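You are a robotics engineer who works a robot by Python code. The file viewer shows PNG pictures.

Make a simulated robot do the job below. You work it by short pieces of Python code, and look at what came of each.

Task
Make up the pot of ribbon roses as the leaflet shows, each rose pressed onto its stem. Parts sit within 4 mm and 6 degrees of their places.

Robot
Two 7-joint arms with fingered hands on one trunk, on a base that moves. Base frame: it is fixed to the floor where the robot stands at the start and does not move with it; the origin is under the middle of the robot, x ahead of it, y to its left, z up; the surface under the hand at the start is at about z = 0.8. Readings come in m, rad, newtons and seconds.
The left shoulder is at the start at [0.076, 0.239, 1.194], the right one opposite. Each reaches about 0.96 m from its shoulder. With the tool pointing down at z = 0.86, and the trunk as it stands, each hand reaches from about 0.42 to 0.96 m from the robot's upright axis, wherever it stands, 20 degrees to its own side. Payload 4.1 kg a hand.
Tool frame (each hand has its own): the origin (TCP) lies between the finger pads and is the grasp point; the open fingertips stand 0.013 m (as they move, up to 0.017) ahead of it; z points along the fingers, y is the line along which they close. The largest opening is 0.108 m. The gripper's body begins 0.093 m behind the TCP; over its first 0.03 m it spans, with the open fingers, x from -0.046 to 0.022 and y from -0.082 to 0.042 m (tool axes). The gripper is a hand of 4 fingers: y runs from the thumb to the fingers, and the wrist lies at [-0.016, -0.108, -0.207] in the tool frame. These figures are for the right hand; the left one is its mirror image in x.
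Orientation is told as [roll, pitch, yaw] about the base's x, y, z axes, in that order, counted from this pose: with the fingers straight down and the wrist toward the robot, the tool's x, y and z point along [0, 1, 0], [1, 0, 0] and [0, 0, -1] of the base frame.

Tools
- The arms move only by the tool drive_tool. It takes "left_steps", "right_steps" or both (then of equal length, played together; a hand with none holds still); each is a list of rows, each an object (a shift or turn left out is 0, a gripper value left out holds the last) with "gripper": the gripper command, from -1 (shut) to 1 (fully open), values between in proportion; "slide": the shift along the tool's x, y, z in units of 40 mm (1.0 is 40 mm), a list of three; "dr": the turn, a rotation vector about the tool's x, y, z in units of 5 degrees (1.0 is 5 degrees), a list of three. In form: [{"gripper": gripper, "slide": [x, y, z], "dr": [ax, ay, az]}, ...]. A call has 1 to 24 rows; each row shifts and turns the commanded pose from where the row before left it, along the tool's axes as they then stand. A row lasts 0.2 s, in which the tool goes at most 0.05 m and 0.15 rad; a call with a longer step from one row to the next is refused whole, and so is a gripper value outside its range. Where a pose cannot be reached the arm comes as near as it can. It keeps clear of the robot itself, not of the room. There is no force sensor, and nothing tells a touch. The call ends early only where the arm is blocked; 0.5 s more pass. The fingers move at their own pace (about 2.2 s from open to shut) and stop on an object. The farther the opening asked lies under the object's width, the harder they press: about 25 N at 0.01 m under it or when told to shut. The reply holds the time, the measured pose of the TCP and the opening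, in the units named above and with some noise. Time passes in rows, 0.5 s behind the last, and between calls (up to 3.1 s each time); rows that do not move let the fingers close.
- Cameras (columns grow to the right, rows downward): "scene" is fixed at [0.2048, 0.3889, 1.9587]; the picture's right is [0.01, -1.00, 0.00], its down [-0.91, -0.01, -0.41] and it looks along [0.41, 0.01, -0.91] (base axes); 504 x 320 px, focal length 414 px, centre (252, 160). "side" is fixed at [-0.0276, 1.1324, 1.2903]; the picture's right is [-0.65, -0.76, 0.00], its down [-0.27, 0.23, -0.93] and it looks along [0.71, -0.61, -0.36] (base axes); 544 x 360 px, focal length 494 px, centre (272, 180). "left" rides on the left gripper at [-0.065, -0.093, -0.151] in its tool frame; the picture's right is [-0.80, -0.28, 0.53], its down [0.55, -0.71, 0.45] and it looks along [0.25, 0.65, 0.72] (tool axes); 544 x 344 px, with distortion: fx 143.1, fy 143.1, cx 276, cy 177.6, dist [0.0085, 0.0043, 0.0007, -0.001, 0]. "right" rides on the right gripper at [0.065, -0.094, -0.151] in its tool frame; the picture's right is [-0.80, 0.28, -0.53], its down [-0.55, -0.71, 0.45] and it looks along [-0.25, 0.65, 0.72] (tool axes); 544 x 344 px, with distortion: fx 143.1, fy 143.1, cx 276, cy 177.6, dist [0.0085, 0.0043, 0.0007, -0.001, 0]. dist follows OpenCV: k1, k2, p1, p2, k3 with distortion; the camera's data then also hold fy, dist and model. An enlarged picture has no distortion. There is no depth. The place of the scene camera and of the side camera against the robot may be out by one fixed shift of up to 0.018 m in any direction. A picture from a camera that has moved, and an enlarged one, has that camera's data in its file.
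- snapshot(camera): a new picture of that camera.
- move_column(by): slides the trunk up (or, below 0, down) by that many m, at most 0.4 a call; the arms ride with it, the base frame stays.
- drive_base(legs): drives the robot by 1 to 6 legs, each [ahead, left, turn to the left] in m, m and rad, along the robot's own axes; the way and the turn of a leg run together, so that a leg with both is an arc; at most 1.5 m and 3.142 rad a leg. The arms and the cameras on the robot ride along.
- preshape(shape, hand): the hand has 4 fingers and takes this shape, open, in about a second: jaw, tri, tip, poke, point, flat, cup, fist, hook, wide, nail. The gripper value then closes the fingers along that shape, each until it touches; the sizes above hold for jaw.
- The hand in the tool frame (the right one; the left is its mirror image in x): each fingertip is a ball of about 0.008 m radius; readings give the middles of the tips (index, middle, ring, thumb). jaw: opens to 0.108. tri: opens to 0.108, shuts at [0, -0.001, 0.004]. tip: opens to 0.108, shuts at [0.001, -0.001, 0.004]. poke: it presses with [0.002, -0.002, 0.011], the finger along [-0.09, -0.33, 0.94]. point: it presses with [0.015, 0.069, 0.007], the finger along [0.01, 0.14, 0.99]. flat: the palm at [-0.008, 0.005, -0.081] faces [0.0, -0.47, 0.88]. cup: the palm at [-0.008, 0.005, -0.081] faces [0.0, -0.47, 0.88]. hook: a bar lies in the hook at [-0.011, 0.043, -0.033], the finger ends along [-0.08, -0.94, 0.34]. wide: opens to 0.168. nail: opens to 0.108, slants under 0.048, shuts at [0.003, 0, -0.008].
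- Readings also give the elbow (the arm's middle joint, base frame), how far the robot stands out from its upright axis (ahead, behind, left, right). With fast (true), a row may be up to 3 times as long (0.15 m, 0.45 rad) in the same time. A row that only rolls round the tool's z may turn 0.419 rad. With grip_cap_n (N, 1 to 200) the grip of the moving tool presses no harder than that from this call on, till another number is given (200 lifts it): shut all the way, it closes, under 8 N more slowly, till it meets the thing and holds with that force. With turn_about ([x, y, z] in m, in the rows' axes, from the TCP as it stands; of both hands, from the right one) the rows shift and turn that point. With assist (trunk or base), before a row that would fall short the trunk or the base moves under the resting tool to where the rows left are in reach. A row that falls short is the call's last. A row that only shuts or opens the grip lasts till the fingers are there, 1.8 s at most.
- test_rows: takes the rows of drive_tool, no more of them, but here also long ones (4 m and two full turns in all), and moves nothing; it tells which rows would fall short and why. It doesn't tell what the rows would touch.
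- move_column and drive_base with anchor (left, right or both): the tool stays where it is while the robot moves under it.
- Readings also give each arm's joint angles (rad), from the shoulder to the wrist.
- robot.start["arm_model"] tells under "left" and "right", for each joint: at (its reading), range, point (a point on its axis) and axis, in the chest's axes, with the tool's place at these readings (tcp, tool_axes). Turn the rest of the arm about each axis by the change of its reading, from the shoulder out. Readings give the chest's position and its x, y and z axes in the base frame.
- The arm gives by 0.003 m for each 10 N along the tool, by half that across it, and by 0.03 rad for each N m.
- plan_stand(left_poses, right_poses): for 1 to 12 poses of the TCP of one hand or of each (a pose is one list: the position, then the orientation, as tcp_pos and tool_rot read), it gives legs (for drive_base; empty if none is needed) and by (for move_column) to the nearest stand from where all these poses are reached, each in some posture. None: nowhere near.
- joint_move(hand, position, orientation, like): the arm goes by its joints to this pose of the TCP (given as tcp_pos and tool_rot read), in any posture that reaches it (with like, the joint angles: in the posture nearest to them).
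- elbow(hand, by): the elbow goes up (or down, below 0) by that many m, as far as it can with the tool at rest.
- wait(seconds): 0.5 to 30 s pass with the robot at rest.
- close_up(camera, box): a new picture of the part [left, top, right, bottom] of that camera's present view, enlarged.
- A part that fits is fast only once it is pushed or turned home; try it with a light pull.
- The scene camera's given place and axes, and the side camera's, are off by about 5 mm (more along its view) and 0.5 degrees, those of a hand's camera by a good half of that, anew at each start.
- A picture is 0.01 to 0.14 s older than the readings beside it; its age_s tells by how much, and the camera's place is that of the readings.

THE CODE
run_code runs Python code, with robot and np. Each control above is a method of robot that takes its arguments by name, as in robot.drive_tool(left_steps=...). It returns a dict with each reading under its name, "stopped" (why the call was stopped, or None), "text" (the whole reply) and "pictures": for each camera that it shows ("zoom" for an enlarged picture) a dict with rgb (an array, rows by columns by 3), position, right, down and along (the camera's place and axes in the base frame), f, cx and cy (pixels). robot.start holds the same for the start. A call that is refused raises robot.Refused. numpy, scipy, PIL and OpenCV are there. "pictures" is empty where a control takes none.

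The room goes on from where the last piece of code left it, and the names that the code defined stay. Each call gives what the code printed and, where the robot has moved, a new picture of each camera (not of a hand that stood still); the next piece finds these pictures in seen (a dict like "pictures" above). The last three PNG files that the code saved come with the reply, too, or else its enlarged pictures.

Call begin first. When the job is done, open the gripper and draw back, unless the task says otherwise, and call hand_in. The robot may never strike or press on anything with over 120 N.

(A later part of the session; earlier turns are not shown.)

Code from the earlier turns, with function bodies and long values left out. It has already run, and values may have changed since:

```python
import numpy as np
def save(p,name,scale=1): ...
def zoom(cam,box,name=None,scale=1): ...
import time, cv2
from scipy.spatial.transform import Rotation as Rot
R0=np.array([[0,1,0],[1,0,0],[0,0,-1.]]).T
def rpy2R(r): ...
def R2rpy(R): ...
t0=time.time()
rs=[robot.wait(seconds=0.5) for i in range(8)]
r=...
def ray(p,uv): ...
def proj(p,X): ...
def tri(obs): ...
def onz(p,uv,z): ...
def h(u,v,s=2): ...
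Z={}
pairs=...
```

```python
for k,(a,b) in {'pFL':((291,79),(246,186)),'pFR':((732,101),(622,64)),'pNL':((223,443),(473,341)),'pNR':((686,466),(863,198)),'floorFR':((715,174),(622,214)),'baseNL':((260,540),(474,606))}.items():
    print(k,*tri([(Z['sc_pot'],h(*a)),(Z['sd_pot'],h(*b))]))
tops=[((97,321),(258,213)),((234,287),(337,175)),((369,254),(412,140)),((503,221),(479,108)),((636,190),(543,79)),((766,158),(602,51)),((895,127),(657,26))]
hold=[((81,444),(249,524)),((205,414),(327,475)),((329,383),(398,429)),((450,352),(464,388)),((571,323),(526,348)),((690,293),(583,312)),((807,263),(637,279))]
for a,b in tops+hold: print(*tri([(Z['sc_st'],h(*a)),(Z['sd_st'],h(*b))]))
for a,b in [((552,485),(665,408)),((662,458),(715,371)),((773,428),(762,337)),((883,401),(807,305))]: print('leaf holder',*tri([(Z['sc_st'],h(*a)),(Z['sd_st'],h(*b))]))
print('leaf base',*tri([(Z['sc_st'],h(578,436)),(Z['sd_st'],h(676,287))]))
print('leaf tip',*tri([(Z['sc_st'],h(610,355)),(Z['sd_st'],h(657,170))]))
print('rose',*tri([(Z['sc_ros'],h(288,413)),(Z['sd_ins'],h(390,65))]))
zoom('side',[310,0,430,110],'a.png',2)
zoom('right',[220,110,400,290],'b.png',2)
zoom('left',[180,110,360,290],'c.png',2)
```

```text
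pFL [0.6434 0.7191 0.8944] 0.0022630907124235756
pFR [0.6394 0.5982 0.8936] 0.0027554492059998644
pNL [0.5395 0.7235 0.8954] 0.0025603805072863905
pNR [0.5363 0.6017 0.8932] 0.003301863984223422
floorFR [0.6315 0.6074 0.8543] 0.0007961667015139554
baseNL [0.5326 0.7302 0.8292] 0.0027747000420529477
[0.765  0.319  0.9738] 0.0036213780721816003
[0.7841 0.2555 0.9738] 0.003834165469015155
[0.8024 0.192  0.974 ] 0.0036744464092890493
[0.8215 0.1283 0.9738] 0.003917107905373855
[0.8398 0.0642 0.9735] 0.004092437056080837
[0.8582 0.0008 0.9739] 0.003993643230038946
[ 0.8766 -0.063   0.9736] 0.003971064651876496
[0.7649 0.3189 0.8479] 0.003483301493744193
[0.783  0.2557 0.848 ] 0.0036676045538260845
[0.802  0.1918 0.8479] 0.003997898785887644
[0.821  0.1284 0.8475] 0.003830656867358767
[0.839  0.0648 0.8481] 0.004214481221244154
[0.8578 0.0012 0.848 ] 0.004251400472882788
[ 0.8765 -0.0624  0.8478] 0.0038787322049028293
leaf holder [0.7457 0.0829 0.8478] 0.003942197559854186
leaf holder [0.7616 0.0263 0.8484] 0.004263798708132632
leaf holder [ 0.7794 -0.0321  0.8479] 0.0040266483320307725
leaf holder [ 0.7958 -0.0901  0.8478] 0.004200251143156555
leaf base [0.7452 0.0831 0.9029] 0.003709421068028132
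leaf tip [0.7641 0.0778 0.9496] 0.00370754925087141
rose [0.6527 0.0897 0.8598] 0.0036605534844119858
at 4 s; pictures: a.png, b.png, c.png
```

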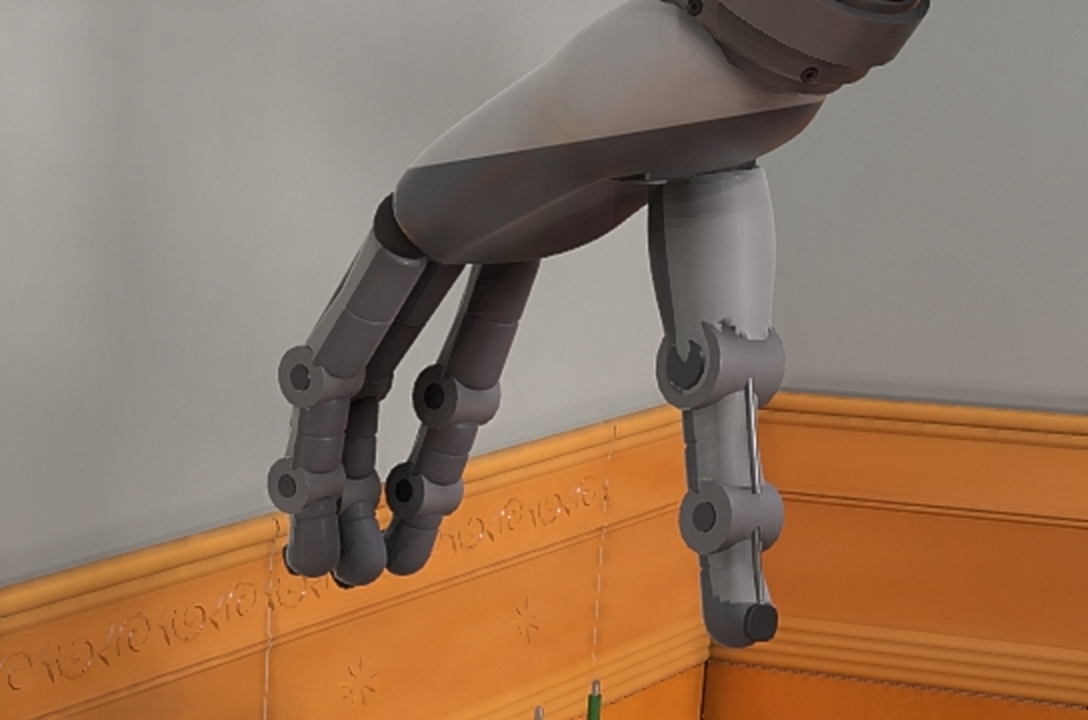

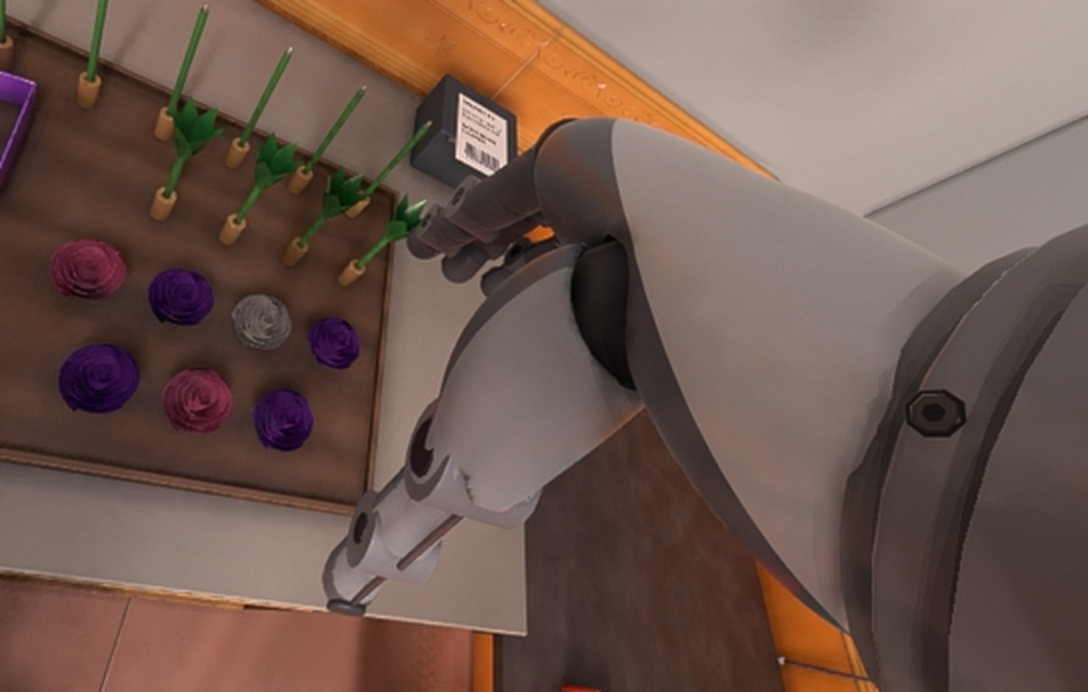

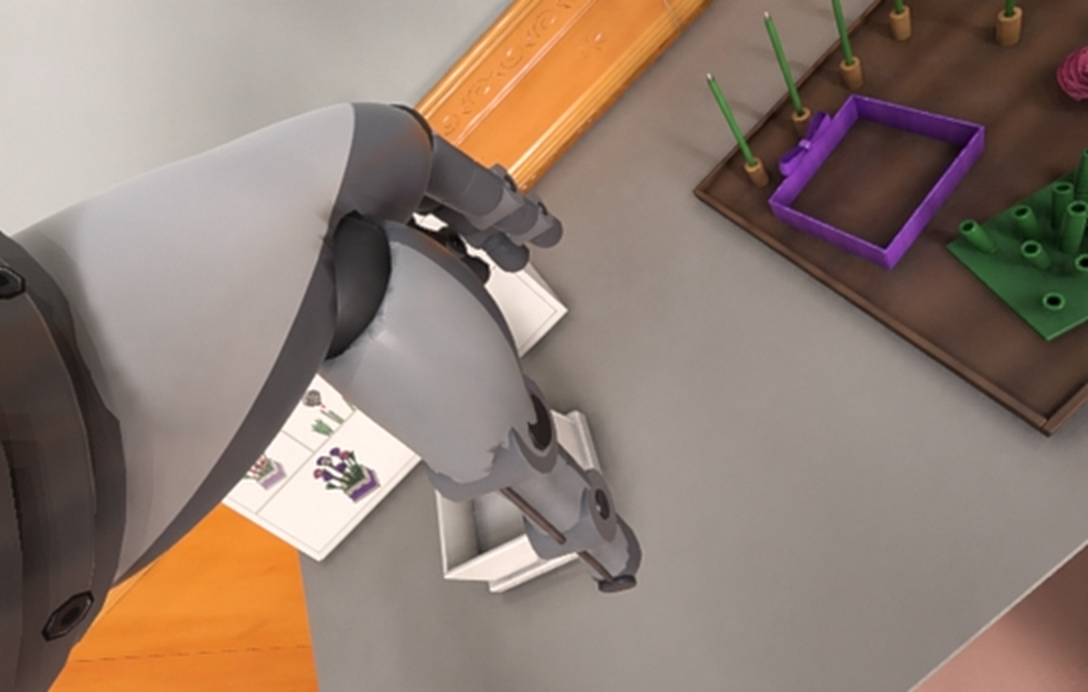

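```python
lib = r'''
import numpy as np, cv2, time, pickle
from PIL import Image, ImageDraw
from scipy.spatial.transform import Rotation as Rot
from scipy.optimize import least_squares
R0=np.array([[0,1,0],[1,0,0],[0,0,-1.]]).T
def rpy2R(r): return Rot.from_euler('xyz',r).as_matrix()@R0
def R2rpy(R): return Rot.from_matrix(R@R0.T).as_euler('xyz')
def rv(v): return Rot.from_rotvec(np.asarray(v,float)).as_matrix()
def unrv(R): return Rot.from_matrix(R).as_rotvec()
def nrm(v): v=np.asarray(v,float); return v/np.linalg.norm(v)
def orth(R):
    U,_,V=np.linalg.svd(R); return U@V
AM=robot.start['arm_model']
def _rod(a,t):
    K=np.array([[0,-a[2],a[1]],[a[2],0,-a[0]],[-a[1],a[0],0]]); return np.eye(3)+np.sin(t)*K+(1-np.cos(t))*K@K
_AM={s:dict(at=np.array(AM[s]['at']),P=np.array(AM[s]['point']),A=np.array([nrm(a) for a in AM[s]['axis']]),tcp=np.array(AM[s]['tcp']),R=orth(np.array(AM[s]['tool_axes']).T),rng=np.array(AM[s]['range'])) for s in ('left','right')}
def fk(s,q,full=False):
    m=_AM[s]; R=np.eye(3); t=np.zeros(3); pts=[]; ax=[]
    for i in range(7):
        pts.append(R@m['P'][i]+t); ax.append(R@m['A'][i])
        Ri=_rod(m['A'][i],q[i]-m['at'][i]); ti=m['P'][i]-Ri@m['P'][i]
        t=R@ti+t; R=R@Ri
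    p=R@m['tcp']+t; Rt=R@m['R']
    return (p,Rt,np.array(pts),np.array(ax)) if full else (p,Rt)
def ik(s,p,R,q0,iters=80,marg=0.05,center=0.02):
    m=_AM[s]; q=np.array(q0,float); lo=m['rng'][:,0]+marg; hi=m['rng'][:,1]-marg; mid=(lo+hi)/2; half=(hi-lo)/2
    for it in range(iters):
        pp,RR,P,A=fk(s,q,True)
        e=np.r_[p-pp,0.3*unrv(R@RR.T)]
        J=np.vstack([np.cross(A,pp-P).T,0.3*A.T])
        Ji=J.T@np.linalg.inv(J@J.T+1e-4*np.eye(6))
        dq=Ji@e
        if it<iters-10:
            g=-((q-mid)/half)**5
            dq+=(np.eye(7)-Ji@J)@g*center*10
        n=np.abs(dq).max()
        if n>0.3: dq*=0.3/n
        q=np.clip(q+dq,lo,hi)
        if center==0 and np.linalg.norm(e)<1e-5: break
    pp,RR=fk(s,q)
    return q,np.linalg.norm(np.r_[p-pp,0.3*unrv(R@RR.T)]),np.min(np.minimum(q-m['rng'][:,0],m['rng'][:,1]-q))
'''
open('lib1.py','w').write(lib); exec(lib)
sc=seen['scene']
for uv in [(130,313),(300,268),(500,215),(48,200),(50,315),(200,90),(430,42),(57,179),(197,146),(259,137),(418,98),(457,199),(293,246)]:
    print(uv,onz(sc,uv,0.812))
print('leaflet top',tri([(sc,(175,54)),(seen['side'],(174,99))]))
pr=robot.start['pictures']['right']
for uv in [(85,312),(160,322),(30,340)]:
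    print([onz(pr,uv,z) for z in (0.2,0.3,0.4)])
for s in ('left','right'):
    print(fk(s,rs[-1][s+'_joint angles'],True))
```

```text
(130, 313) [0.2807 0.7075 0.812 ]
(300, 268) [0.4019 0.2612 0.812 ]
(500, 215) [ 0.5589 -0.3167  0.812 ]
(48, 200) [0.5861 0.9878 0.812 ]
(50, 315) [0.273  0.9147 0.812 ]
(200, 90) [0.9719 0.5704 0.812 ]
(430, 42) [ 1.1814 -0.2177  0.812 ]
(57, 179) [0.6519 0.9752 0.812 ]
(197, 146) [0.7669 0.5663 0.812 ]
(259, 137) [0.8008 0.3754 0.812 ]
(418, 98) [ 0.9508 -0.1413  0.812 ]
(457, 199) [ 0.6056 -0.2027  0.812 ]
(293, 246) [0.4616 0.2786 0.812 ]
leaflet top (array([0.9119, 0.6046, 1.0726]), np.float64(0.002096272065418239))
[array([0.2647, 0.1638, 0.2   ]), array([0.2839, 0.1489, 0.3   ]), array([0.3032, 0.1339, 0.4   ])]
[array([ 0.2867, -0.1026,  0.2   ]), array([ 0.3039, -0.0922,  0.3   ]), array([ 0.321 , -0.0818,  0.4   ])]
[array([0.1888, 0.2305, 0.2   ]), array([0.2153, 0.2092, 0.3   ]), array([0.2418, 0.1879, 0.4   ])]
(array([ 0.4942,  0.4491, -0.0597]), array([[-0.0012,  1.    ,  0.0064],
       [ 1.    ,  0.0012,  0.0009],
       [ 0.0009,  0.0064, -1.    ]]), array([[ 0.0658,  0.164 ,  0.0008],
       [ 0.0712,  0.2374,  0.0015],
       [ 0.0851,  0.3495, -0.0192],
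       [ 0.1445,  0.6108, -0.0518],
       [ 0.2246,  0.5639,  0.0077],
       [ 0.3847,  0.465 ,  0.1465],
       [ 0.418 ,  0.4651,  0.1028]]), array([[ 0.001 , -0.9549, -0.2968],
       [ 0.9673, -0.0743,  0.2424],
       [-0.1204, -0.9761,  0.1812],
       [ 0.4965, -0.2173, -0.8404],
       [-0.5608,  0.6587, -0.5016],
       [-0.5237, -0.7515, -0.4012],
       [-0.6069, -0.0014,  0.7948]]))
(array([ 0.5515, -0.0609, -0.089 ]), array([[-0.0011,  1.    ,  0.0055],
       [ 1.    ,  0.0011, -0.0001],
       [-0.0002,  0.0055, -1.    ]]), array([[ 0.0658, -0.1673,  0.0003],
       [ 0.0875, -0.2347,  0.0204],
       [ 0.1845, -0.2943,  0.0358],
       [ 0.4255, -0.4071,  0.0804],
       [ 0.4677, -0.3095,  0.1094],
       [ 0.4422, -0.0771,  0.1174],
       [ 0.4755, -0.0772,  0.0737]]), array([[-0.001 , -0.9557,  0.2942],
       [-0.0295, -0.294 , -0.9553],
       [ 0.8442, -0.5191,  0.1337],
       [-0.2568, -0.1728,  0.9509],
       [ 0.1121,  0.9719,  0.2069],
       [-0.7766,  0.2155, -0.5919],
       [ 0.6063,  0.0005, -0.7953]]))
at 4 s; pictures: none, as the robot has not moved
```

```python
TH=np.radians(15.2); Uv=np.array([np.cos(TH),np.sin(TH),0]); Vv=np.array([-np.sin(TH),np.cos(TH),0])
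def Rz(a): return rv([0,0,a])
def down(yaw_deg): return rpy2R([0,0,np.radians(yaw_deg)])
def tilt(R,az_deg,t_deg):
    # lean the tool's -z (toward wrist) by t toward azimuth az
    a=np.radians(az_deg); return rv(np.radians(t_deg)*np.array([-np.sin(a),np.cos(a),0]))@R
qR=np.array(rs[-1]['right_joint angles'])
def chk(u,v,hd,zc,poses,s='right',q0=None):
    c=u*Uv+v*Vv+[0,0,zc]; Rc=Rz(np.radians(hd)); out=[]
    for n,p,R in poses:
        q,e,m=ik(s,Rc.T@(np.array(p)-c),Rc.T@R,qR if q0 is None else q0)
        out.append(f"{n}:{e*1000:.0f}/{m:.2f}")
    return out
pot=np.array([0.59,0.66,0])
poses=[('ribA',[0.69,0.249,0.84],down(-67)),('ribB',[0.69,0.249,0.84],down(113)),('ribPot',pot+[0,0,0.85],down(88)),('ins',[0.56,0.189,0.87],down(45)),
('st1',[0.765,0.319,0.96],down(30)),('st7',[0.877,-0.063,0.96],down(0)),('st7up',[0.877,-0.063,1.12],down(0)),('rose',[0.62,-0.12,0.85],down(20))]
for az in (88,148,208,268,328,28):
    a=np.radians(az); poses.append((f'h{az}',pot+[0.07*np.cos(a),0.07*np.sin(a),1.06],tilt(down(55),az,16)))
for st in [(0.05,0.25,15,1.193),(0.05,0.32,15,1.193),(0.08,0.32,15,1.193),(0.08,0.32,15,1.3),(0.08,0.36,15,1.3)]:
    print(st,chk(*st,poses))
```

```text
(0.05, 0.25, 15, 1.193) ['ribA:0/0.50', 'ribB:633/0.05', 'ribPot:351/0.05', 'ins:0/0.51', 'st1:0/0.40', 'st7:0/0.06', 'st7up:17/0.05', 'rose:36/0.05', 'h88:242/0.05', 'h148:0/0.39', 'h208:0/0.75', 'h268:0/0.53', 'h328:63/0.05', 'h28:182/0.05']
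(0.05, 0.32, 15, 1.193) ['ribA:0/0.53', 'ribB:645/0.05', 'ribPot:309/0.05', 'ins:0/0.41', 'st1:0/0.24', 'st7:97/0.05', 'st7up:110/0.05', 'rose:151/0.05', 'h88:121/0.05', 'h148:0/0.51', 'h208:0/0.82', 'h268:0/0.46', 'h328:52/0.05', 'h28:224/0.05']
(0.08, 0.32, 15, 1.193) ['ribA:0/0.52', 'ribB:638/0.05', 'ribPot:246/0.05', 'ins:0/0.48', 'st1:0/0.35', 'st7:57/0.05', 'st7up:70/0.05', 'rose:150/0.05', 'h88:34/0.05', 'h148:0/0.61', 'h208:0/0.76', 'h268:0/0.63', 'h328:12/0.05', 'h28:131/0.05']
(0.08, 0.32, 15, 1.3) ['ribA:0/0.61', 'ribB:676/0.05', 'ribPot:355/0.05', 'ins:0/0.53', 'st1:0/0.43', 'st7:84/0.05', 'st7up:56/0.05', 'rose:0/0.30', 'h88:19/0.05', 'h148:0/0.55', 'h208:0/0.49', 'h268:0/0.83', 'h328:27/0.05', 'h28:141/0.05']
(0.08, 0.36, 15, 1.3) ['ribA:0/0.64', 'ribB:679/0.05', 'ribPot:331/0.05', 'ins:0/0.58', 'st1:0/0.29', 'st7:174/0.05', 'st7up:115/0.05', 'rose:258/0.05', 'h88:0/0.09', 'h148:0/0.65', 'h208:0/0.46', 'h268:0/0.84', 'h328:34/0.05', 'h28:99/0.05']
at 4 s; pictures: none, as the robot has not moved
```

```python
lib=r'''
def ik(s,p,R,q0,iters=60,marg=0.03,center=0.3):
    m=_AM[s]; q=np.array(q0,float); lo=m['rng'][:,0]+marg; hi=m['rng'][:,1]-marg; mid=(lo+hi)/2; half=(hi-lo)/2
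    q=np.clip(q,lo,hi)
    for it in range(iters):
        pp,RR,P,A=fk(s,q,True)
        e=np.r_[p-pp,0.3*unrv(R@RR.T)]
        J=np.vstack([np.cross(A,pp-P).T,0.3*A.T])
        x=(q-mid)/half; g=-x**5*center if it<iters-8 else np.zeros(7)
        w=np.ones(7)
        for k in range(3):
            Jw=J*w; Ji=Jw.T@np.linalg.inv(Jw@Jw.T+2e-4*np.eye(6))
            dq=Ji@e+(np.eye(7)-Ji@Jw)@(g*w); dq*=w
            bad=((q<=lo+1e-9)&(dq<0))|((q>=hi-1e-9)&(dq>0))
            if not bad.any(): break
            w[bad]=0
        n=np.abs(dq).max()
        if n>0.4: dq*=0.4/n
        q=np.clip(q+dq,lo,hi)
        if center==0 and np.linalg.norm(e)<1e-5: break
    pp,RR=fk(s,q)
    return q,np.linalg.norm(np.r_[p-pp,0.3*unrv(R@RR.T)]),np.min(np.minimum(q-m['rng'][:,0],m['rng'][:,1]-q))
SEED={'right':[[1.54,0.87,-1.01,1.96,-1.98,1.67,-1.79],[0.8,0.9,-0.3,1.7,-1.3,1.2,-0.7],[1.0,0.5,0,1.3,-1.5,1.0,0.5],[1.0,0.5,0,1.3,1.5,-1.0,2.0]]}
SEED['left']=[list(np.array(q)*[1,1,-1,1,-1,-1,-1]) for q in SEED['right']]
def ikbest(s,p,R,seeds=None):
    res=[ik(s,p,R,q0) for q0 in (seeds if seeds is not None else SEED[s])]
    return min(res,key=lambda r:r[1]*100-r[2])
'''
open('lib2.py','w').write(lib); exec(lib)
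def chk(u,v,hd,zc,poses,s='right',verbose=False):
    c=u*Uv+v*Vv+[0,0,zc]; Rc=Rz(np.radians(hd)); out=[]
    for n,p,R in poses:
        q,e,m=ikbest(s,Rc.T@(np.array(p)-c),Rc.T@R)
        out.append(f"{n}:{e*1000:.0f}/{m:.2f}")
        if verbose: print(n,q.round(2),round(e,4),round(m,2),(Rc@fk(s,q,True)[2][3]+c).round(2))
    return out
t0=time.time()
chk(0.08,0.32,15,1.25,poses,verbose=True)
print(time.time()-t0)
for st in [(0.05,0.25,15,1.193),(0.08,0.32,15,1.193),(0.08,0.32,15,1.35),(0.08,0.40,15,1.3)]:
    print(st,chk(*st,poses))
```

```text
ribA [ 1.44  0.67 -1.85  1.23 -1.86  1.44 -0.75] 0.0 0.57 [0.52 0.1  1.25]
ribB [ 0.95  0.82 -1.16  0.89 -1.04  1.24  1.42] 0.0 0.76 [ 0.47 -0.01  1.13]
ribPot [ 1.1   0.16 -1.12  1.19  1.15 -0.91 -0.16] 0.0 0.56 [0.46 0.24 1.09]
ins [ 1.17  1.38 -1.64  1.98 -2.21  0.46 -2.41] 0.0 0.54 [ 0.41 -0.15  1.28]
st1 [ 0.95  0.84 -0.95  1.67  0.82 -1.12  0.74] 0.0 0.84 [ 0.47 -0.02  1.14]
st7 [ 0.78  1.05 -0.59  1.12  0.97 -1.01  0.41] 0.0 1.0 [ 0.43 -0.1   1.15]
st7up [ 1.06  1.23 -0.76  1.18  1.18 -1.17  0.43] 0.0 0.83 [ 0.44 -0.12  1.25]
rose [-0.19  1.08  0.06  1.83  1.03 -0.92  0.08] 0.0 0.68 [ 0.18 -0.22  1.07]
h88 [ 1.72 -0.   -1.38  0.94  1.34 -1.22  0.59] 0.0 0.4 [0.44 0.37 1.29]
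h148 [ 1.67  0.22 -1.49  1.61  0.9  -1.25  1.11] 0.0 0.62 [0.48 0.29 1.29]
h208 [ 1.86  0.48 -1.64  1.71 -2.25  0.85 -1.84] 0.0 0.61 [0.49 0.22 1.39]
h268 [ 1.74  0.67 -1.69  1.56 -1.87  0.44 -2.21] 0.0 0.79 [0.51 0.14 1.36]
h328 [ 1.32  0.41 -1.02  1.4   1.25 -1.08  0.59] 0.0 0.81 [0.51 0.19 1.2 ]
h28 [ 1.62  0.04 -1.14  0.7   1.47 -1.22  0.3 ] 0.0 0.44 [0.45 0.35 1.27]
3.4177420139312744
(0.05, 0.25, 15, 1.193) ['ribA:0/0.50', 'ribB:0/0.75', 'ribPot:0/0.38', 'ins:0/0.51', 'st1:0/0.85', 'st7:0/0.91', 'st7up:0/0.77', 'rose:0/0.50', 'h88:44/0.06', 'h148:0/0.44', 'h208:0/0.75', 'h268:0/0.82', 'h328:0/0.62', 'h28:56/0.31']
(0.08, 0.32, 15, 1.193) ['ribA:0/0.52', 'ribB:0/0.75', 'ribPot:0/0.61', 'ins:0/0.48', 'st1:0/0.79', 'st7:0/0.94', 'st7up:0/0.78', 'rose:0/0.60', 'h88:0/0.42', 'h148:0/0.66', 'h208:0/0.76', 'h268:0/0.64', 'h328:0/0.85', 'h28:0/0.45']
(0.08, 0.32, 15, 1.35) ['ribA:0/0.66', 'ribB:0/0.70', 'ribPot:0/0.43', 'ins:0/0.47', 'st1:0/0.97', 'st7:0/0.90', 'st7up:0/0.93', 'rose:0/0.87', 'h88:0/0.33', 'h148:0/0.54', 'h208:0/0.66', 'h268:0/0.72', 'h328:0/0.73', 'h28:0/0.35']
(0.08, 0.4, 15, 1.3) ['ribA:0/0.66', 'ribB:0/0.60', 'ribPot:0/0.66', 'ins:0/0.55', 'st1:0/0.93', 'st7:0/0.48', 'st7up:0/0.75', 'rose:0/1.01', 'h88:0/0.62', 'h148:0/0.75', 'h208:0/0.44', 'h268:0/0.78', 'h328:0/0.93', 'h28:0/0.67']
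at 4 s; pictures: none, as the robot has not moved
```

```python
lib=r'''
S={'r':rs[-1]}
def upd(r):
    if 'right_tcp_pos' in r: S['r']=r
    if r.get('stopped'): print('STOPPED:',r['stopped'])
    return r
def pose(s='right'):
    r=S['r']; return np.array(r[s+'_tcp_pos']),rpy2R(r[s+'_tool_rot'])
def qof(s='right'): return np.array(S['r'][s+'_joint angles'])
def chest():
    r=S['r']; return np.array(r['chest position']),orth(np.array(r['chest axes']).T)
def mkrows(p0,Ra,p1,Rb,step=0.03,astep=0.10,n=None):
    w=unrv(Rb@Ra.T); d=np.array(p1)-p0
    if n is None: n=max(1,int(np.ceil(max(np.linalg.norm(d)/step,np.linalg.norm(w)/astep)-1e-9)))
    rows=[]
    for i in range(n):
        Ri=rv(w*i/n)@Ra
        rows.append({'slide':[float(x) for x in Ri.T@d/n/0.04],'dr':[float(x) for x in Ri.T@w/n/np.radians(5)]})
    return rows
def play(s,rows,**kw):
    for i in range(0,len(rows),24):
        r=upd(robot.drive_tool(**{s+'_steps':rows[i:i+24]},**kw))
        if r.get('stopped'): break
    return r
def goto(s,p,R=None,step=0.03,astep=0.10,fix=0,**kw):
    p0,Ra=pose(s)
    if R is None: R=Ra
    r=play(s,mkrows(p0,Ra,np.array(p,float),R,step,astep),**kw)
    for k in range(fix):
        if r.get('stopped'): break
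        p0,Ra=pose(s)
        if np.linalg.norm(p0-p)<0.0005 and np.linalg.norm(unrv(R@Ra.T))<0.005: break
        r=play(s,mkrows(p0,Ra,np.array(p,float),R,step,astep))
    p0,Ra=pose(s); e=np.linalg.norm(p0-p); ea=np.linalg.norm(unrv(R@Ra.T))
    if e>0.003 or ea>0.02: print('goto err mm',((p0-p)*1000).round(1),'deg',round(np.degrees(ea),2))
    return r
def rel(s,d,step=0.01,**kw):
    p0,Ra=pose(s); return play(s,mkrows(p0,Ra,p0+np.array(d,float),Ra,step),**kw)
def grip(s,g,**kw): return upd(robot.drive_tool(**{s+'_steps':[{'gripper':float(g)}]},**kw))
def gval(w,mx=0.108): return float(np.clip(2*w/mx-1,-1,1))
def testrows(s,wps):
    p0,Ra=pose(s); rows=[]
    for p,R in wps:
        rows+=mkrows(p0,Ra,np.array(p,float),R,n=1); p0,Ra=np.array(p,float),R
    return robot.test_rows(**{s+'_steps':rows})['text']
def jmove(s,p,R,like=None):
    kw={} if like is None else {'like':[float(x) for x in like]}
    return upd(robot.joint_move(hand=s,position=[float(x) for x in p],orientation=[float(x) for x in R2rpy(R)],**kw))
def ikw(s,p,R,seeds=None):
    c,Rc=chest(); return ikbest(s,Rc.T@(np.array(p)-c),Rc.T@R,seeds)
def fkw(s,q):
    c,Rc=chest(); p,R,P,A=fk(s,q,True); return Rc@p+c,Rc@R,P@Rc.T+c
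def st(s='right'):
    r=S['r']; print(s,'p',r[s+'_tcp_pos'],'rpy',np.degrees(r[s+'_tool_rot']).round(1),'open',r[s+'_opening'],'q',r[s+'_joint angles'],'elbow',r[s+'_elbow'],'t',r['time'])
'''
open('lib3.py','w').write(lib); exec(lib)
for q in [[0.0,1.3,0,0.6,0,0,0],[-0.3,1.2,0,1.0,0,0,0],[-0.3,1.2,0,1.0,1.3,0,0],[-0.5,1.0,0,1.5,1.3,-0.6,0],[0,0.3,0,0.6,0,0,0],[-0.5,0.2,0,1.2,0,0,0],[-0.6,0.2,0,1.2,1.5,0,0],[-0.6,0.2,0,1.2,1.5,-0.6,0]]:
    p,R,P=fkw('left',q); print(q,p.round(2),np.degrees(R2rpy(R)).round(0),'elbow',P[3].round(2),'wrist',P[5].round(2))
```

```text
[0.0, 1.3, 0, 0.6, 0, 0, 0] [0.36 1.11 1.  ] [75.  1.  3.] elbow [0.1  0.61 1.09] wrist [0.26 0.91 1.08]
[-0.3, 1.2, 0, 1.0, 0, 0, 0] [0.38 0.99 0.86] [ 65.   9. -14.] elbow [0.02 0.6  1.06] wrist [0.25 0.83 0.97]
[-0.3, 1.2, 0, 1.0, 1.3, 0, 0] [0.35 0.97 0.79] [  7. -28.  33.] elbow [0.02 0.6  1.06] wrist [0.2  0.86 0.92]
[-0.5, 1.0, 0, 1.5, 1.3, -0.6, 0] [0.27 0.67 0.6 ] [-12.  11.  17.] elbow [-0.05  0.55  1.01] wrist [0.19 0.71 0.82]
[0, 0.3, 0, 0.6, 0, 0, 0] [0.36 0.55 0.36] [17.  3.  1.] elbow [0.1  0.35 0.83] wrist [0.26 0.5  0.57]
[-0.5, 0.2, 0, 1.2, 0, 0, 0] [0.21 0.47 0.4 ] [12. -4.  2.] elbow [-0.1   0.31  0.85] wrist [0.09 0.44 0.6 ]
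[-0.6, 0.2, 0, 1.2, 1.5, 0, 0] [0.12 0.39 0.37] [-35.  16.  69.] elbow [-0.13  0.3   0.87] wrist [-0.02  0.38  0.55]
[-0.6, 0.2, 0, 1.2, 1.5, -0.6, 0] [0.08 0.26 0.38] [-48.  42.  43.] elbow [-0.13  0.3   0.87] wrist [-0.02  0.38  0.55]
at 4 s; pictures: none, as the robot has not moved
```

```python
print(testrows('left',[([0.3,0.55,1.08],down(10)),([0.14,0.58,1.0],down(20)),([0.14,0.53,0.7],down(20))]))
goto('left',[0.3,0.55,1.08],down(10),step=0.04)
goto('left',[0.14,0.58,1.0],down(20),step=0.04); st('left')
```

```text
left hand would fall short: row 2, 3 (row 2: joint 1, 4 at its end (1 is at the shoulder); short by 0.177 m and 0.175 rad; another posture of the arm reaches the last pose; with assist the robot looks for a place from which the rows are in reach)
left fingertips at the last pose, as now bent (base frame): [[0.2, 0.542, 0.697], [0.194, 0.56, 0.697], [0.188, 0.577, 0.701], [0.08, 0.515, 0.699]]
goto err mm [ 1.8  3.  -1.9] deg 0.14
goto err mm [154.4 -26.9  77.7] deg 9.86
left p [0.2944, 0.5531, 1.0777] rpy [ 0.  -0.1 10.1] open 0.1079 q [-1.136, 1.162, 1.288, 2.519, 1.421, -1.173, 0.539] elbow [-0.1504, 0.5637, 1.2069] t 7.4
at 7 s; pictures: scene, left, side
```

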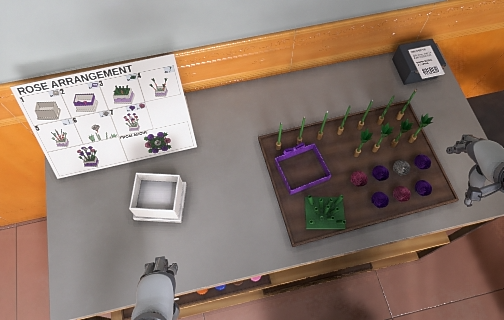

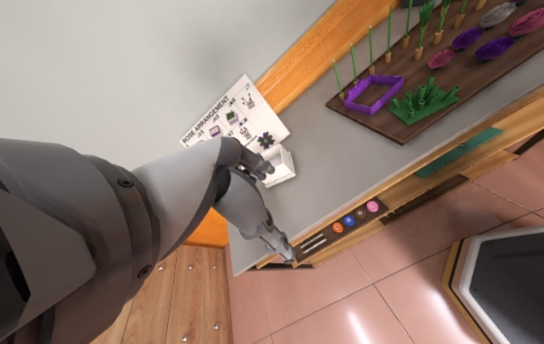

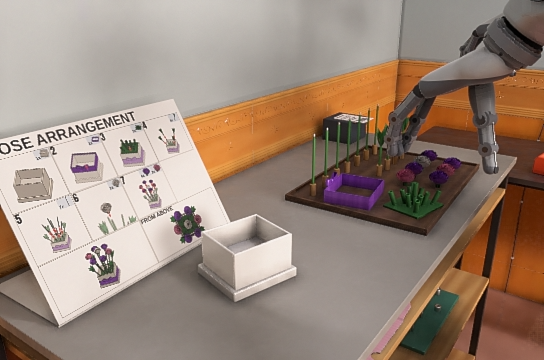

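```python
wps=[([0.22,0.70,1.02],down(30)),([0.12,0.72,0.95],down(45)),([0.10,0.60,0.65],down(45))]
t=testrows('left',wps); print(t)
if 'fall short' not in t or 'no row' in t.lower():
    for p,R in wps: goto('left',p,R,step=0.04)
st('left')
```

```text
every row is in reach
left fingertips at the last pose, as now bent (base frame): [[0.15, 0.634, 0.648], [0.137, 0.648, 0.648], [0.125, 0.66, 0.652], [0.053, 0.558, 0.65]]
goto err mm [ 1.8 -5.5  2.7] deg 0.29
goto err mm [0.2 4.4 1.3] deg 0.45
left p [0.1002, 0.6044, 0.6513] rpy [-0.1 -0.1 45.4] open 0.1079 q [-0.7, 0.03, 0.705, 2.058, 0.483, -0.923, 0.007] elbow [-0.1657, 0.2475, 0.885] t 13.4
at 13 s; pictures: scene, left, side
```

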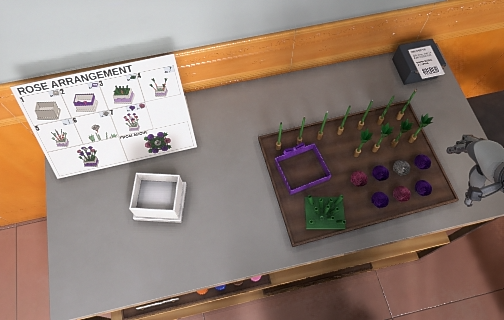

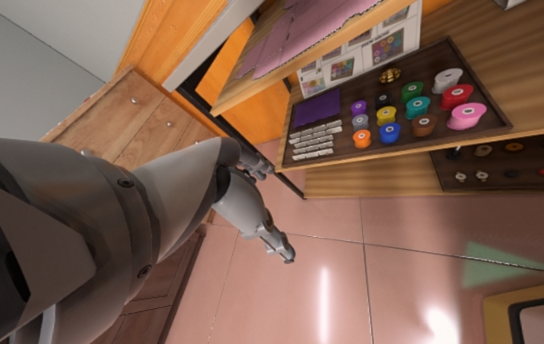

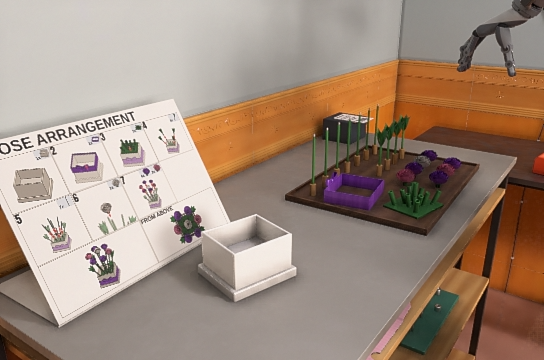

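```python
print(S['r']['chest position'],S['r']['right_tcp_pos'],S['r']['stands out'])
pl=seen['left']; save(pl,'a.png',2)
def uvz(X): X=np.asarray(X); return np.array([X@Uv,X@Vv,X[2]])
print(uvz(pl['position']))
for uv in [(133,68),(205,222),(205,232),(160,343),(100,343),(0,165),(304,197),(277,170),(211,117),(487,297),(485,343)]:
    o,d=ray(pl,uv); print(uv,uvz(d).round(2),uvz(onz(pl,uv,0.0)).round(2) if d[2]<0 else None)
```

```text
[0.0021, 0.0002, 1.1921] [0.559, -0.0579, 1.0995] [0.641, 0.289, 0.683, 0.474]
[0.2069 0.4541 0.8014]
(133, 68) [0.6  0.8  0.09] None
(205, 222) [ 0.08  0.85 -0.51] [0.33 1.79 0.  ]
(205, 232) [ 0.02  0.85 -0.53] [0.24 1.73 0.  ]
(160, 343) [-0.4   0.78 -0.48] [-0.46  1.78  0.  ]
(100, 343) [-0.38  0.87 -0.31] [-0.76  2.68  0.  ]
(0, 165) [0.11 0.98 0.13] None
(304, 197) [ 0.34  0.38 -0.86] [0.53 0.81 0.  ]
(277, 170) [ 0.49  0.53 -0.7 ] [0.77 1.06 0.  ]
(211, 117) [ 0.63  0.74 -0.24] [2.28 2.88 0.  ]
(487, 297) [-0.02 -0.28 -0.96] [0.19 0.22 0.  ]
(485, 343) [-0.15 -0.23 -0.96] [0.08 0.26 0.  ]
at 13 s; pictures: a.png
```

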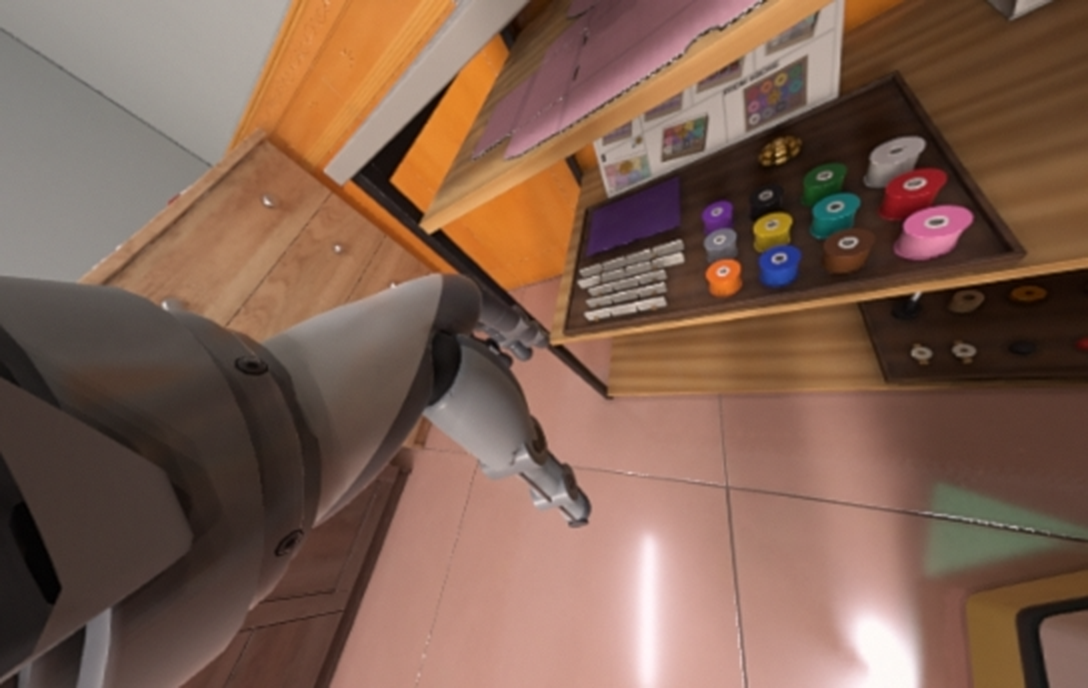

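```python
r=upd(robot.move_column(by=0.06))
r=upd(robot.drive_base(legs=[[0,0,float(TH)],[0.07,0.36,0]]))
print(r['text'])
```

```text
time: 18.4
left_tcp_pos: [-0.0982, 0.9704, 0.7121]
left_tool_rot: [-0.002, 0.001, 1.069]
left_opening: 0.1079
left_shape: jaw
left_fingertips: [[-0.0091, 0.0617, 0.0042], [0.0103, 0.0618, 0.0045], [0.028, 0.0619, 0.0001], [0.0072, -0.0617, 0.0018]]
left_joint angles: [-0.698, 0.026, 0.709, 2.059, 0.485, -0.927, 0.005]
left_elbow: [-0.2588, 0.5545, 0.944]
right_tcp_pos: [0.5227, 0.4583, 1.1594]
right_tool_rot: [-0.004, 0.002, 0.277]
right_opening: 0.1079
right_shape: jaw
right_fingertips: [[0.0087, 0.0608, 0.0046], [-0.0107, 0.0624, 0.0038], [-0.027, 0.061, 0.0004], [-0.0067, -0.0612, 0.0019]]
right_joint angles: [1.538, 0.864, -1.019, 1.958, -1.983, 1.663, -1.791]
right_elbow: [0.4923, 0.0887, 1.3312]
trunk travel left (down, up): [-0.76, 0.18]
robot x, y, heading: [-0.0285, 0.3584, 0.275]
stands out: [0.641, 0.289, 0.684, 0.473]
chest position: [-0.028, 0.3632, 1.253]
chest axes: [[0.9621, 0.2728, -0.002], [-0.2728, 0.9621, -0.0015], [0.0016, 0.002, 1.0]]
at 18 s; pictures: scene, right, left, side
```

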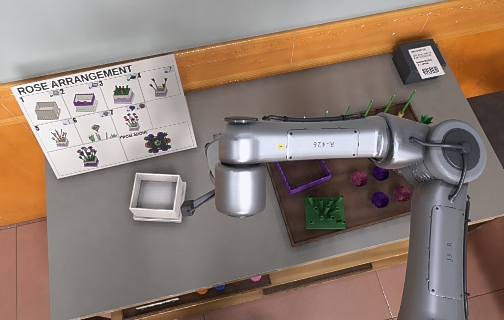

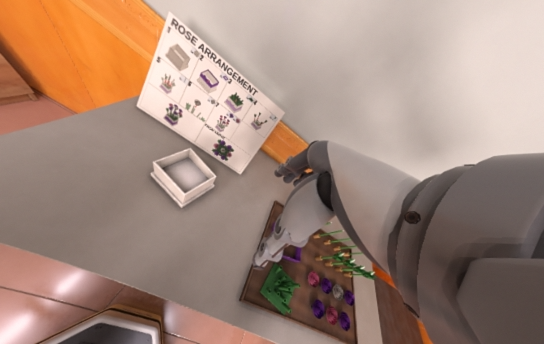

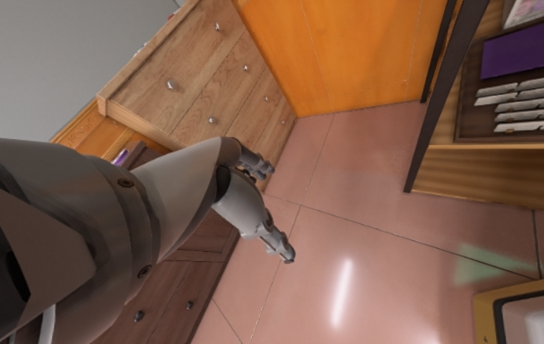

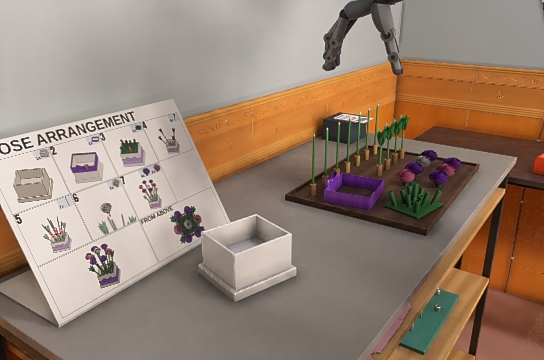

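```python
lib=r'''
CAL={c:np.zeros(6) for c in ('scene','side','left','right')}
SIZE={'scene':(504,320),'side':(544,360),'left':(544,344),'right':(544,344)}
def h(u,v,s=2): return ((u+.5)/s,(v+.5)/s)
def tag(p,cam):
    p=dict(p); p['cam']=cam
    for k in ('position','right','down','along'): p[k]=np.array(p[k],float)
    if cam in ('left','right'): p['tool']=pose(cam)
    return p
def cal(p,x=None,extra=None):
    x=CAL[p['cam']] if x is None else x
    q=dict(p); Rc=orth(np.array([p['right'],p['down'],p['along']]).T)
    if 'tool' in p:
        Rt=p['tool'][1]; dt=Rt@x[:3]; dR=rv(Rt@x[3:6])
    else: dt=x[:3]; dR=rv(x[3:6])
    pos=p['position']+dt; Rc=dR@Rc
    if extra is None: extra=p.get('extra')
    if extra is not None:
        c=p['tool'][0] if 'tool' in p else pos
        E=rv(extra[3:6]); pos=c+E@(pos-c)+extra[:3]; Rc=E@Rc
    q['position']=pos; q['right'],q['down'],q['along']=Rc.T
    return q
BASEV={}
def basev(cam):
    key=(cam,S['r']['time'] if cam in ('left','right') else 0)
    if key not in BASEV:
        for k in [k for k in BASEV if k[0]==cam]: del BASEV[k]
        BASEV[key]=tag(robot.snapshot(camera=cam)['pictures'][cam],cam)
    return BASEV[key]
def zbox(cam,box): return tag(robot.close_up(camera=cam,box=[float(b) for b in box])['pictures']['zoom'],cam)
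def zat(cam,X,z=6):
    u,v=proj(cal(basev(cam)),X)[0]; W,H=SIZE[cam]; w,hh=W/z/2,H/z/2
    u=np.clip(u,w,W-w); v=np.clip(v,hh,H-hh)
    return zbox(cam,[u-w,v-hh,u+w,v+hh])
def show(p,name,scale=2,pts=None,lines=None,crop=None,ret=False,gain=1.0):
    a=np.asarray(p['rgb'])
    if gain!=1: a=255*(a/255.)**(1/gain)
    im=Image.fromarray(a.astype(np.uint8)); q=cal(p); o=np.zeros(2)
    if crop is not None:
        crop=[int(round(c)) for c in crop]; im=im.crop(crop); o=np.array(crop[:2])
    im=im.resize((int(im.width*scale),int(im.height*scale)),Image.BICUBIC); d=ImageDraw.Draw(im)
    for L in (lines or []):
        col=(255,255,0)
        if isinstance(L,tuple): L,col=L
        uv=(proj(q,np.array(L))-o)*scale-.5; d.line([tuple(x) for x in uv],fill=col,width=1)
    if pts is not None and len(pts):
        for u,v in (proj(q,np.array(pts))-o)*scale-.5:
            d.line([u-4,v,u+4,v],fill=(255,0,0)); d.line([u,v-4,u,v+4],fill=(255,0,0))
    if name: im.save(name)
    if ret: return im
def mont(ims,name,cols=None):
    cols=cols or len(ims); w=max(i.width for i in ims); hh=max(i.height for i in ims); rows=-(-len(ims)//cols)
    M=Image.new('RGB',(w*cols,hh*rows))
    for k,i in enumerate(ims): M.paste(i,((k%cols)*w,(k//cols)*hh))
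    M.save(name)
'''
open('lib4.py','w').write(lib); exec(lib)
p=zat('right',[0.59,0.66,0.87],4); print({k:v for k,v in p.items() if k!='rgb'}); print({k:v for k,v in basev('right').items() if k!='rgb'})
potc=[[0.6434,0.7191,0.8944],[0.6394,0.5982,0.8936],[0.5363,0.6017,0.8932],[0.5395,0.7235,0.8954]]
show(p,'a.png',2,pts=potc)
# leaflet corners
sc=basev('scene'); sd=basev('side')
p2=zat('right',[0.8,0.78,0.95],2.5); show(p2,'b.png',2)
```

```text
{'position': array([0.4155, 0.4963, 1.3102]), 'right': array([ 0.4914, -0.6891,  0.5327]), 'down': array([-0.5289, -0.722 , -0.4461]), 'along': array([ 0.6919, -0.0625, -0.7192]), 'f': 576.0, 'cx': 620.6, 'cy': 191.7, 'age_s': 0.132, 'cam': 'right', 'tool': (array([0.5227, 0.4583, 1.1594]), array([[-0.2735,  0.9619, -0.0008],
       [ 0.9619,  0.2735, -0.0044],
       [-0.004 , -0.002 , -1.    ]]))}
{'position': array([0.4155, 0.4963, 1.3102]), 'right': array([ 0.4914, -0.6891,  0.5327]), 'down': array([-0.5289, -0.722 , -0.4461]), 'along': array([ 0.6919, -0.0625, -0.7192]), 'f': 143.1, 'cx': 276.0, 'cy': 177.6, 'fy': 143.1, 'dist': array([ 0.0085,  0.0043,  0.0007, -0.001 ,  0.    ]), 'model': 'radial', 'age_s': 0.132, 'cam': 'right', 'tool': (array([0.5227, 0.4583, 1.1594]), array([[-0.2735,  0.9619, -0.0008],
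       [ 0.9619,  0.2735, -0.0044],
       [-0.004 , -0.002 , -1.    ]]))}
at 18 s; pictures: a.png, b.png
```

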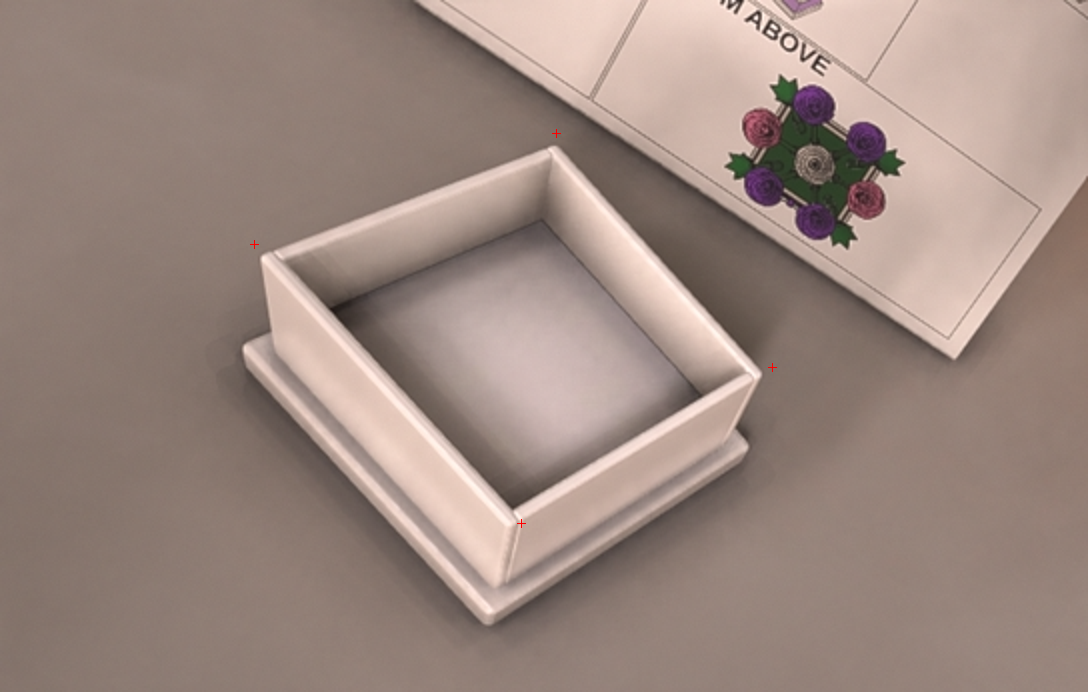

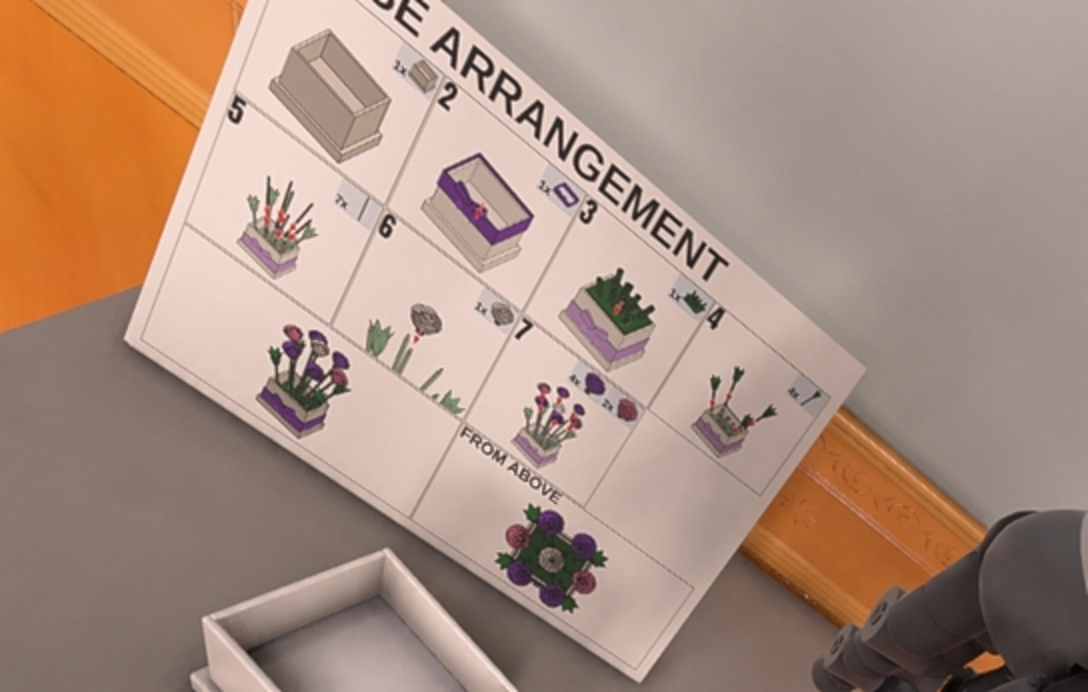

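```python
p1=[0.5,0.35,1.2]; R1=down(40)
q,e,m=ikw('right',p1,R1,[[0.95,0.84,-0.95,1.67,0.82,-1.12,0.74]]); print(q,e,m)
r=jmove('right',p1,R1,like=q); st()
```

```text
[ 1.1382  1.1106 -0.5896  2.4833  1.3131 -1.6269  1.0918] 0.00041765826094407527 0.029999999999999805
right p [0.4999, 0.3512, 1.1991] rpy [-0.1 -0.2 39.9] open 0.108 q [1.154, 1.127, -0.602, 2.496, 1.319, -1.611, 1.105] elbow [0.4491, -0.0439, 1.2605] t 23.8
at 24 s; pictures: scene, right, side
```

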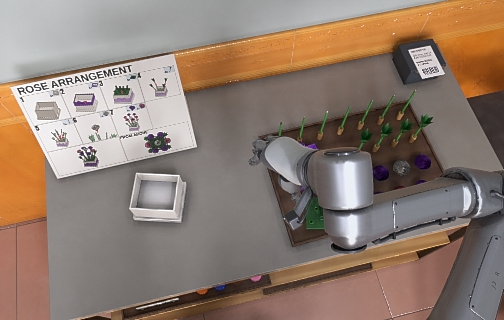

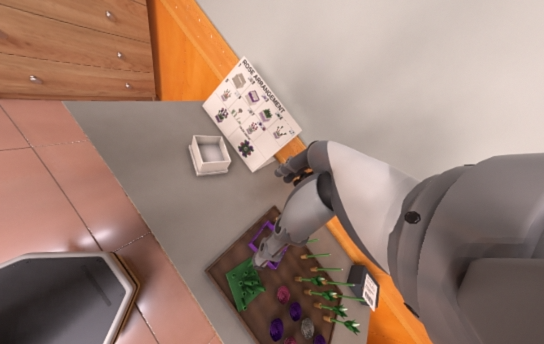

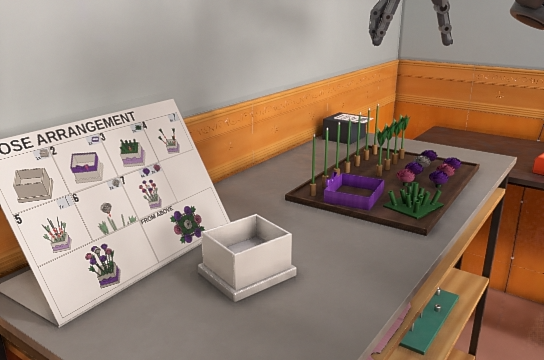

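```python
LBL=np.array([0.652,0.975,0.812]); LBR=np.array([0.767,0.566,0.812]); LTR=np.array([0.912,0.605,1.073])
def lpt(a,b): return LBL+a*(LBR-LBL)+b*(LTR-LBR)
def visible(cam,X,m=10):
    q=cal(basev(cam))
    if (np.array(X)-q['position'])@q['along']<0.05: return False
    u,v=proj(q,X)[0]; W,H=SIZE[cam]; return m<u<W-m and m<v<H-m
def collect(cam):
    out=[]
    for a,b in [(0.25,0.28),(0.75,0.28),(0.25,0.75),(0.75,0.75),(0.5,0.5)]:
        if visible(cam,lpt(a,b)): p=zat(cam,lpt(a,b),5 if cam=='right' else 4.5); p['what']='leaflet'; out.append(p)
    for n,X,z in [('ins',[0.56,0.189,0.85],6),('pot',[0.59,0.66,0.87],4.5),('rib',[0.69,0.249,0.84],4.5),('stA',[0.79,0.24,0.92],4.5),('stB',[0.84,0.03,0.92],4.5),('label',[1.02,-0.12,0.9],6)]:
        if visible(cam,X): p=zat(cam,X,z); p['what']=n; out.append(p)
    return out
VIEWS=[]
cps=[([0.55,0.50,1.10],down(30)),([0.55,0.62,1.05],down(10)),([0.50,0.62,1.04],tilt(down(-10),180,25)),([0.60,0.62,1.12],tilt(down(45),30,10)),([0.66,0.46,1.04],tilt(down(70),270,25)),
([0.62,0.45,1.08],down(0)),([0.55,0.15,1.06],down(10)),([0.64,0.08,1.08],down(50)),([0.55,0.05,1.05],tilt(down(-15),180,15)),([0.70,0.0,1.10],down(25))]
print(testrows('right',cps[:5]).split('\n')[0])
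for i,(p,R) in enumerate(cps[:5]):
    goto('right',p,R); upd(robot.wait(seconds=0.7)); VIEWS.append(collect('right')); print(i,[v['what'] for v in VIEWS[-1]])
st()
mont([show(v[0],None,0.6,ret=True) for v in VIEWS],'a.png',3)
```

```text
every row is in reach
0 ['leaflet', 'leaflet', 'leaflet', 'leaflet', 'leaflet', 'pot', 'rib', 'stA', 'stB', 'label']
1 ['leaflet', 'leaflet', 'leaflet', 'leaflet', 'leaflet', 'ins', 'pot', 'rib', 'stA', 'stB', 'label']
2 ['leaflet', 'leaflet', 'leaflet', 'leaflet', 'leaflet', 'ins', 'pot', 'rib', 'stA', 'stB', 'label']
3 ['leaflet', 'leaflet', 'leaflet', 'leaflet', 'leaflet', 'pot']
4 ['leaflet', 'leaflet', 'leaflet', 'leaflet', 'leaflet', 'pot']
right p [0.6602, 0.4612, 1.0386] rpy [  8.8 -23.5  68.3] open 0.108 q [1.37, 1.084, -1.534, 1.866, 1.543, -0.182, 0.168] elbow [0.4639, -0.0059, 1.2886] t 39.3
at 39 s; pictures: scene, right, side, a.png
```

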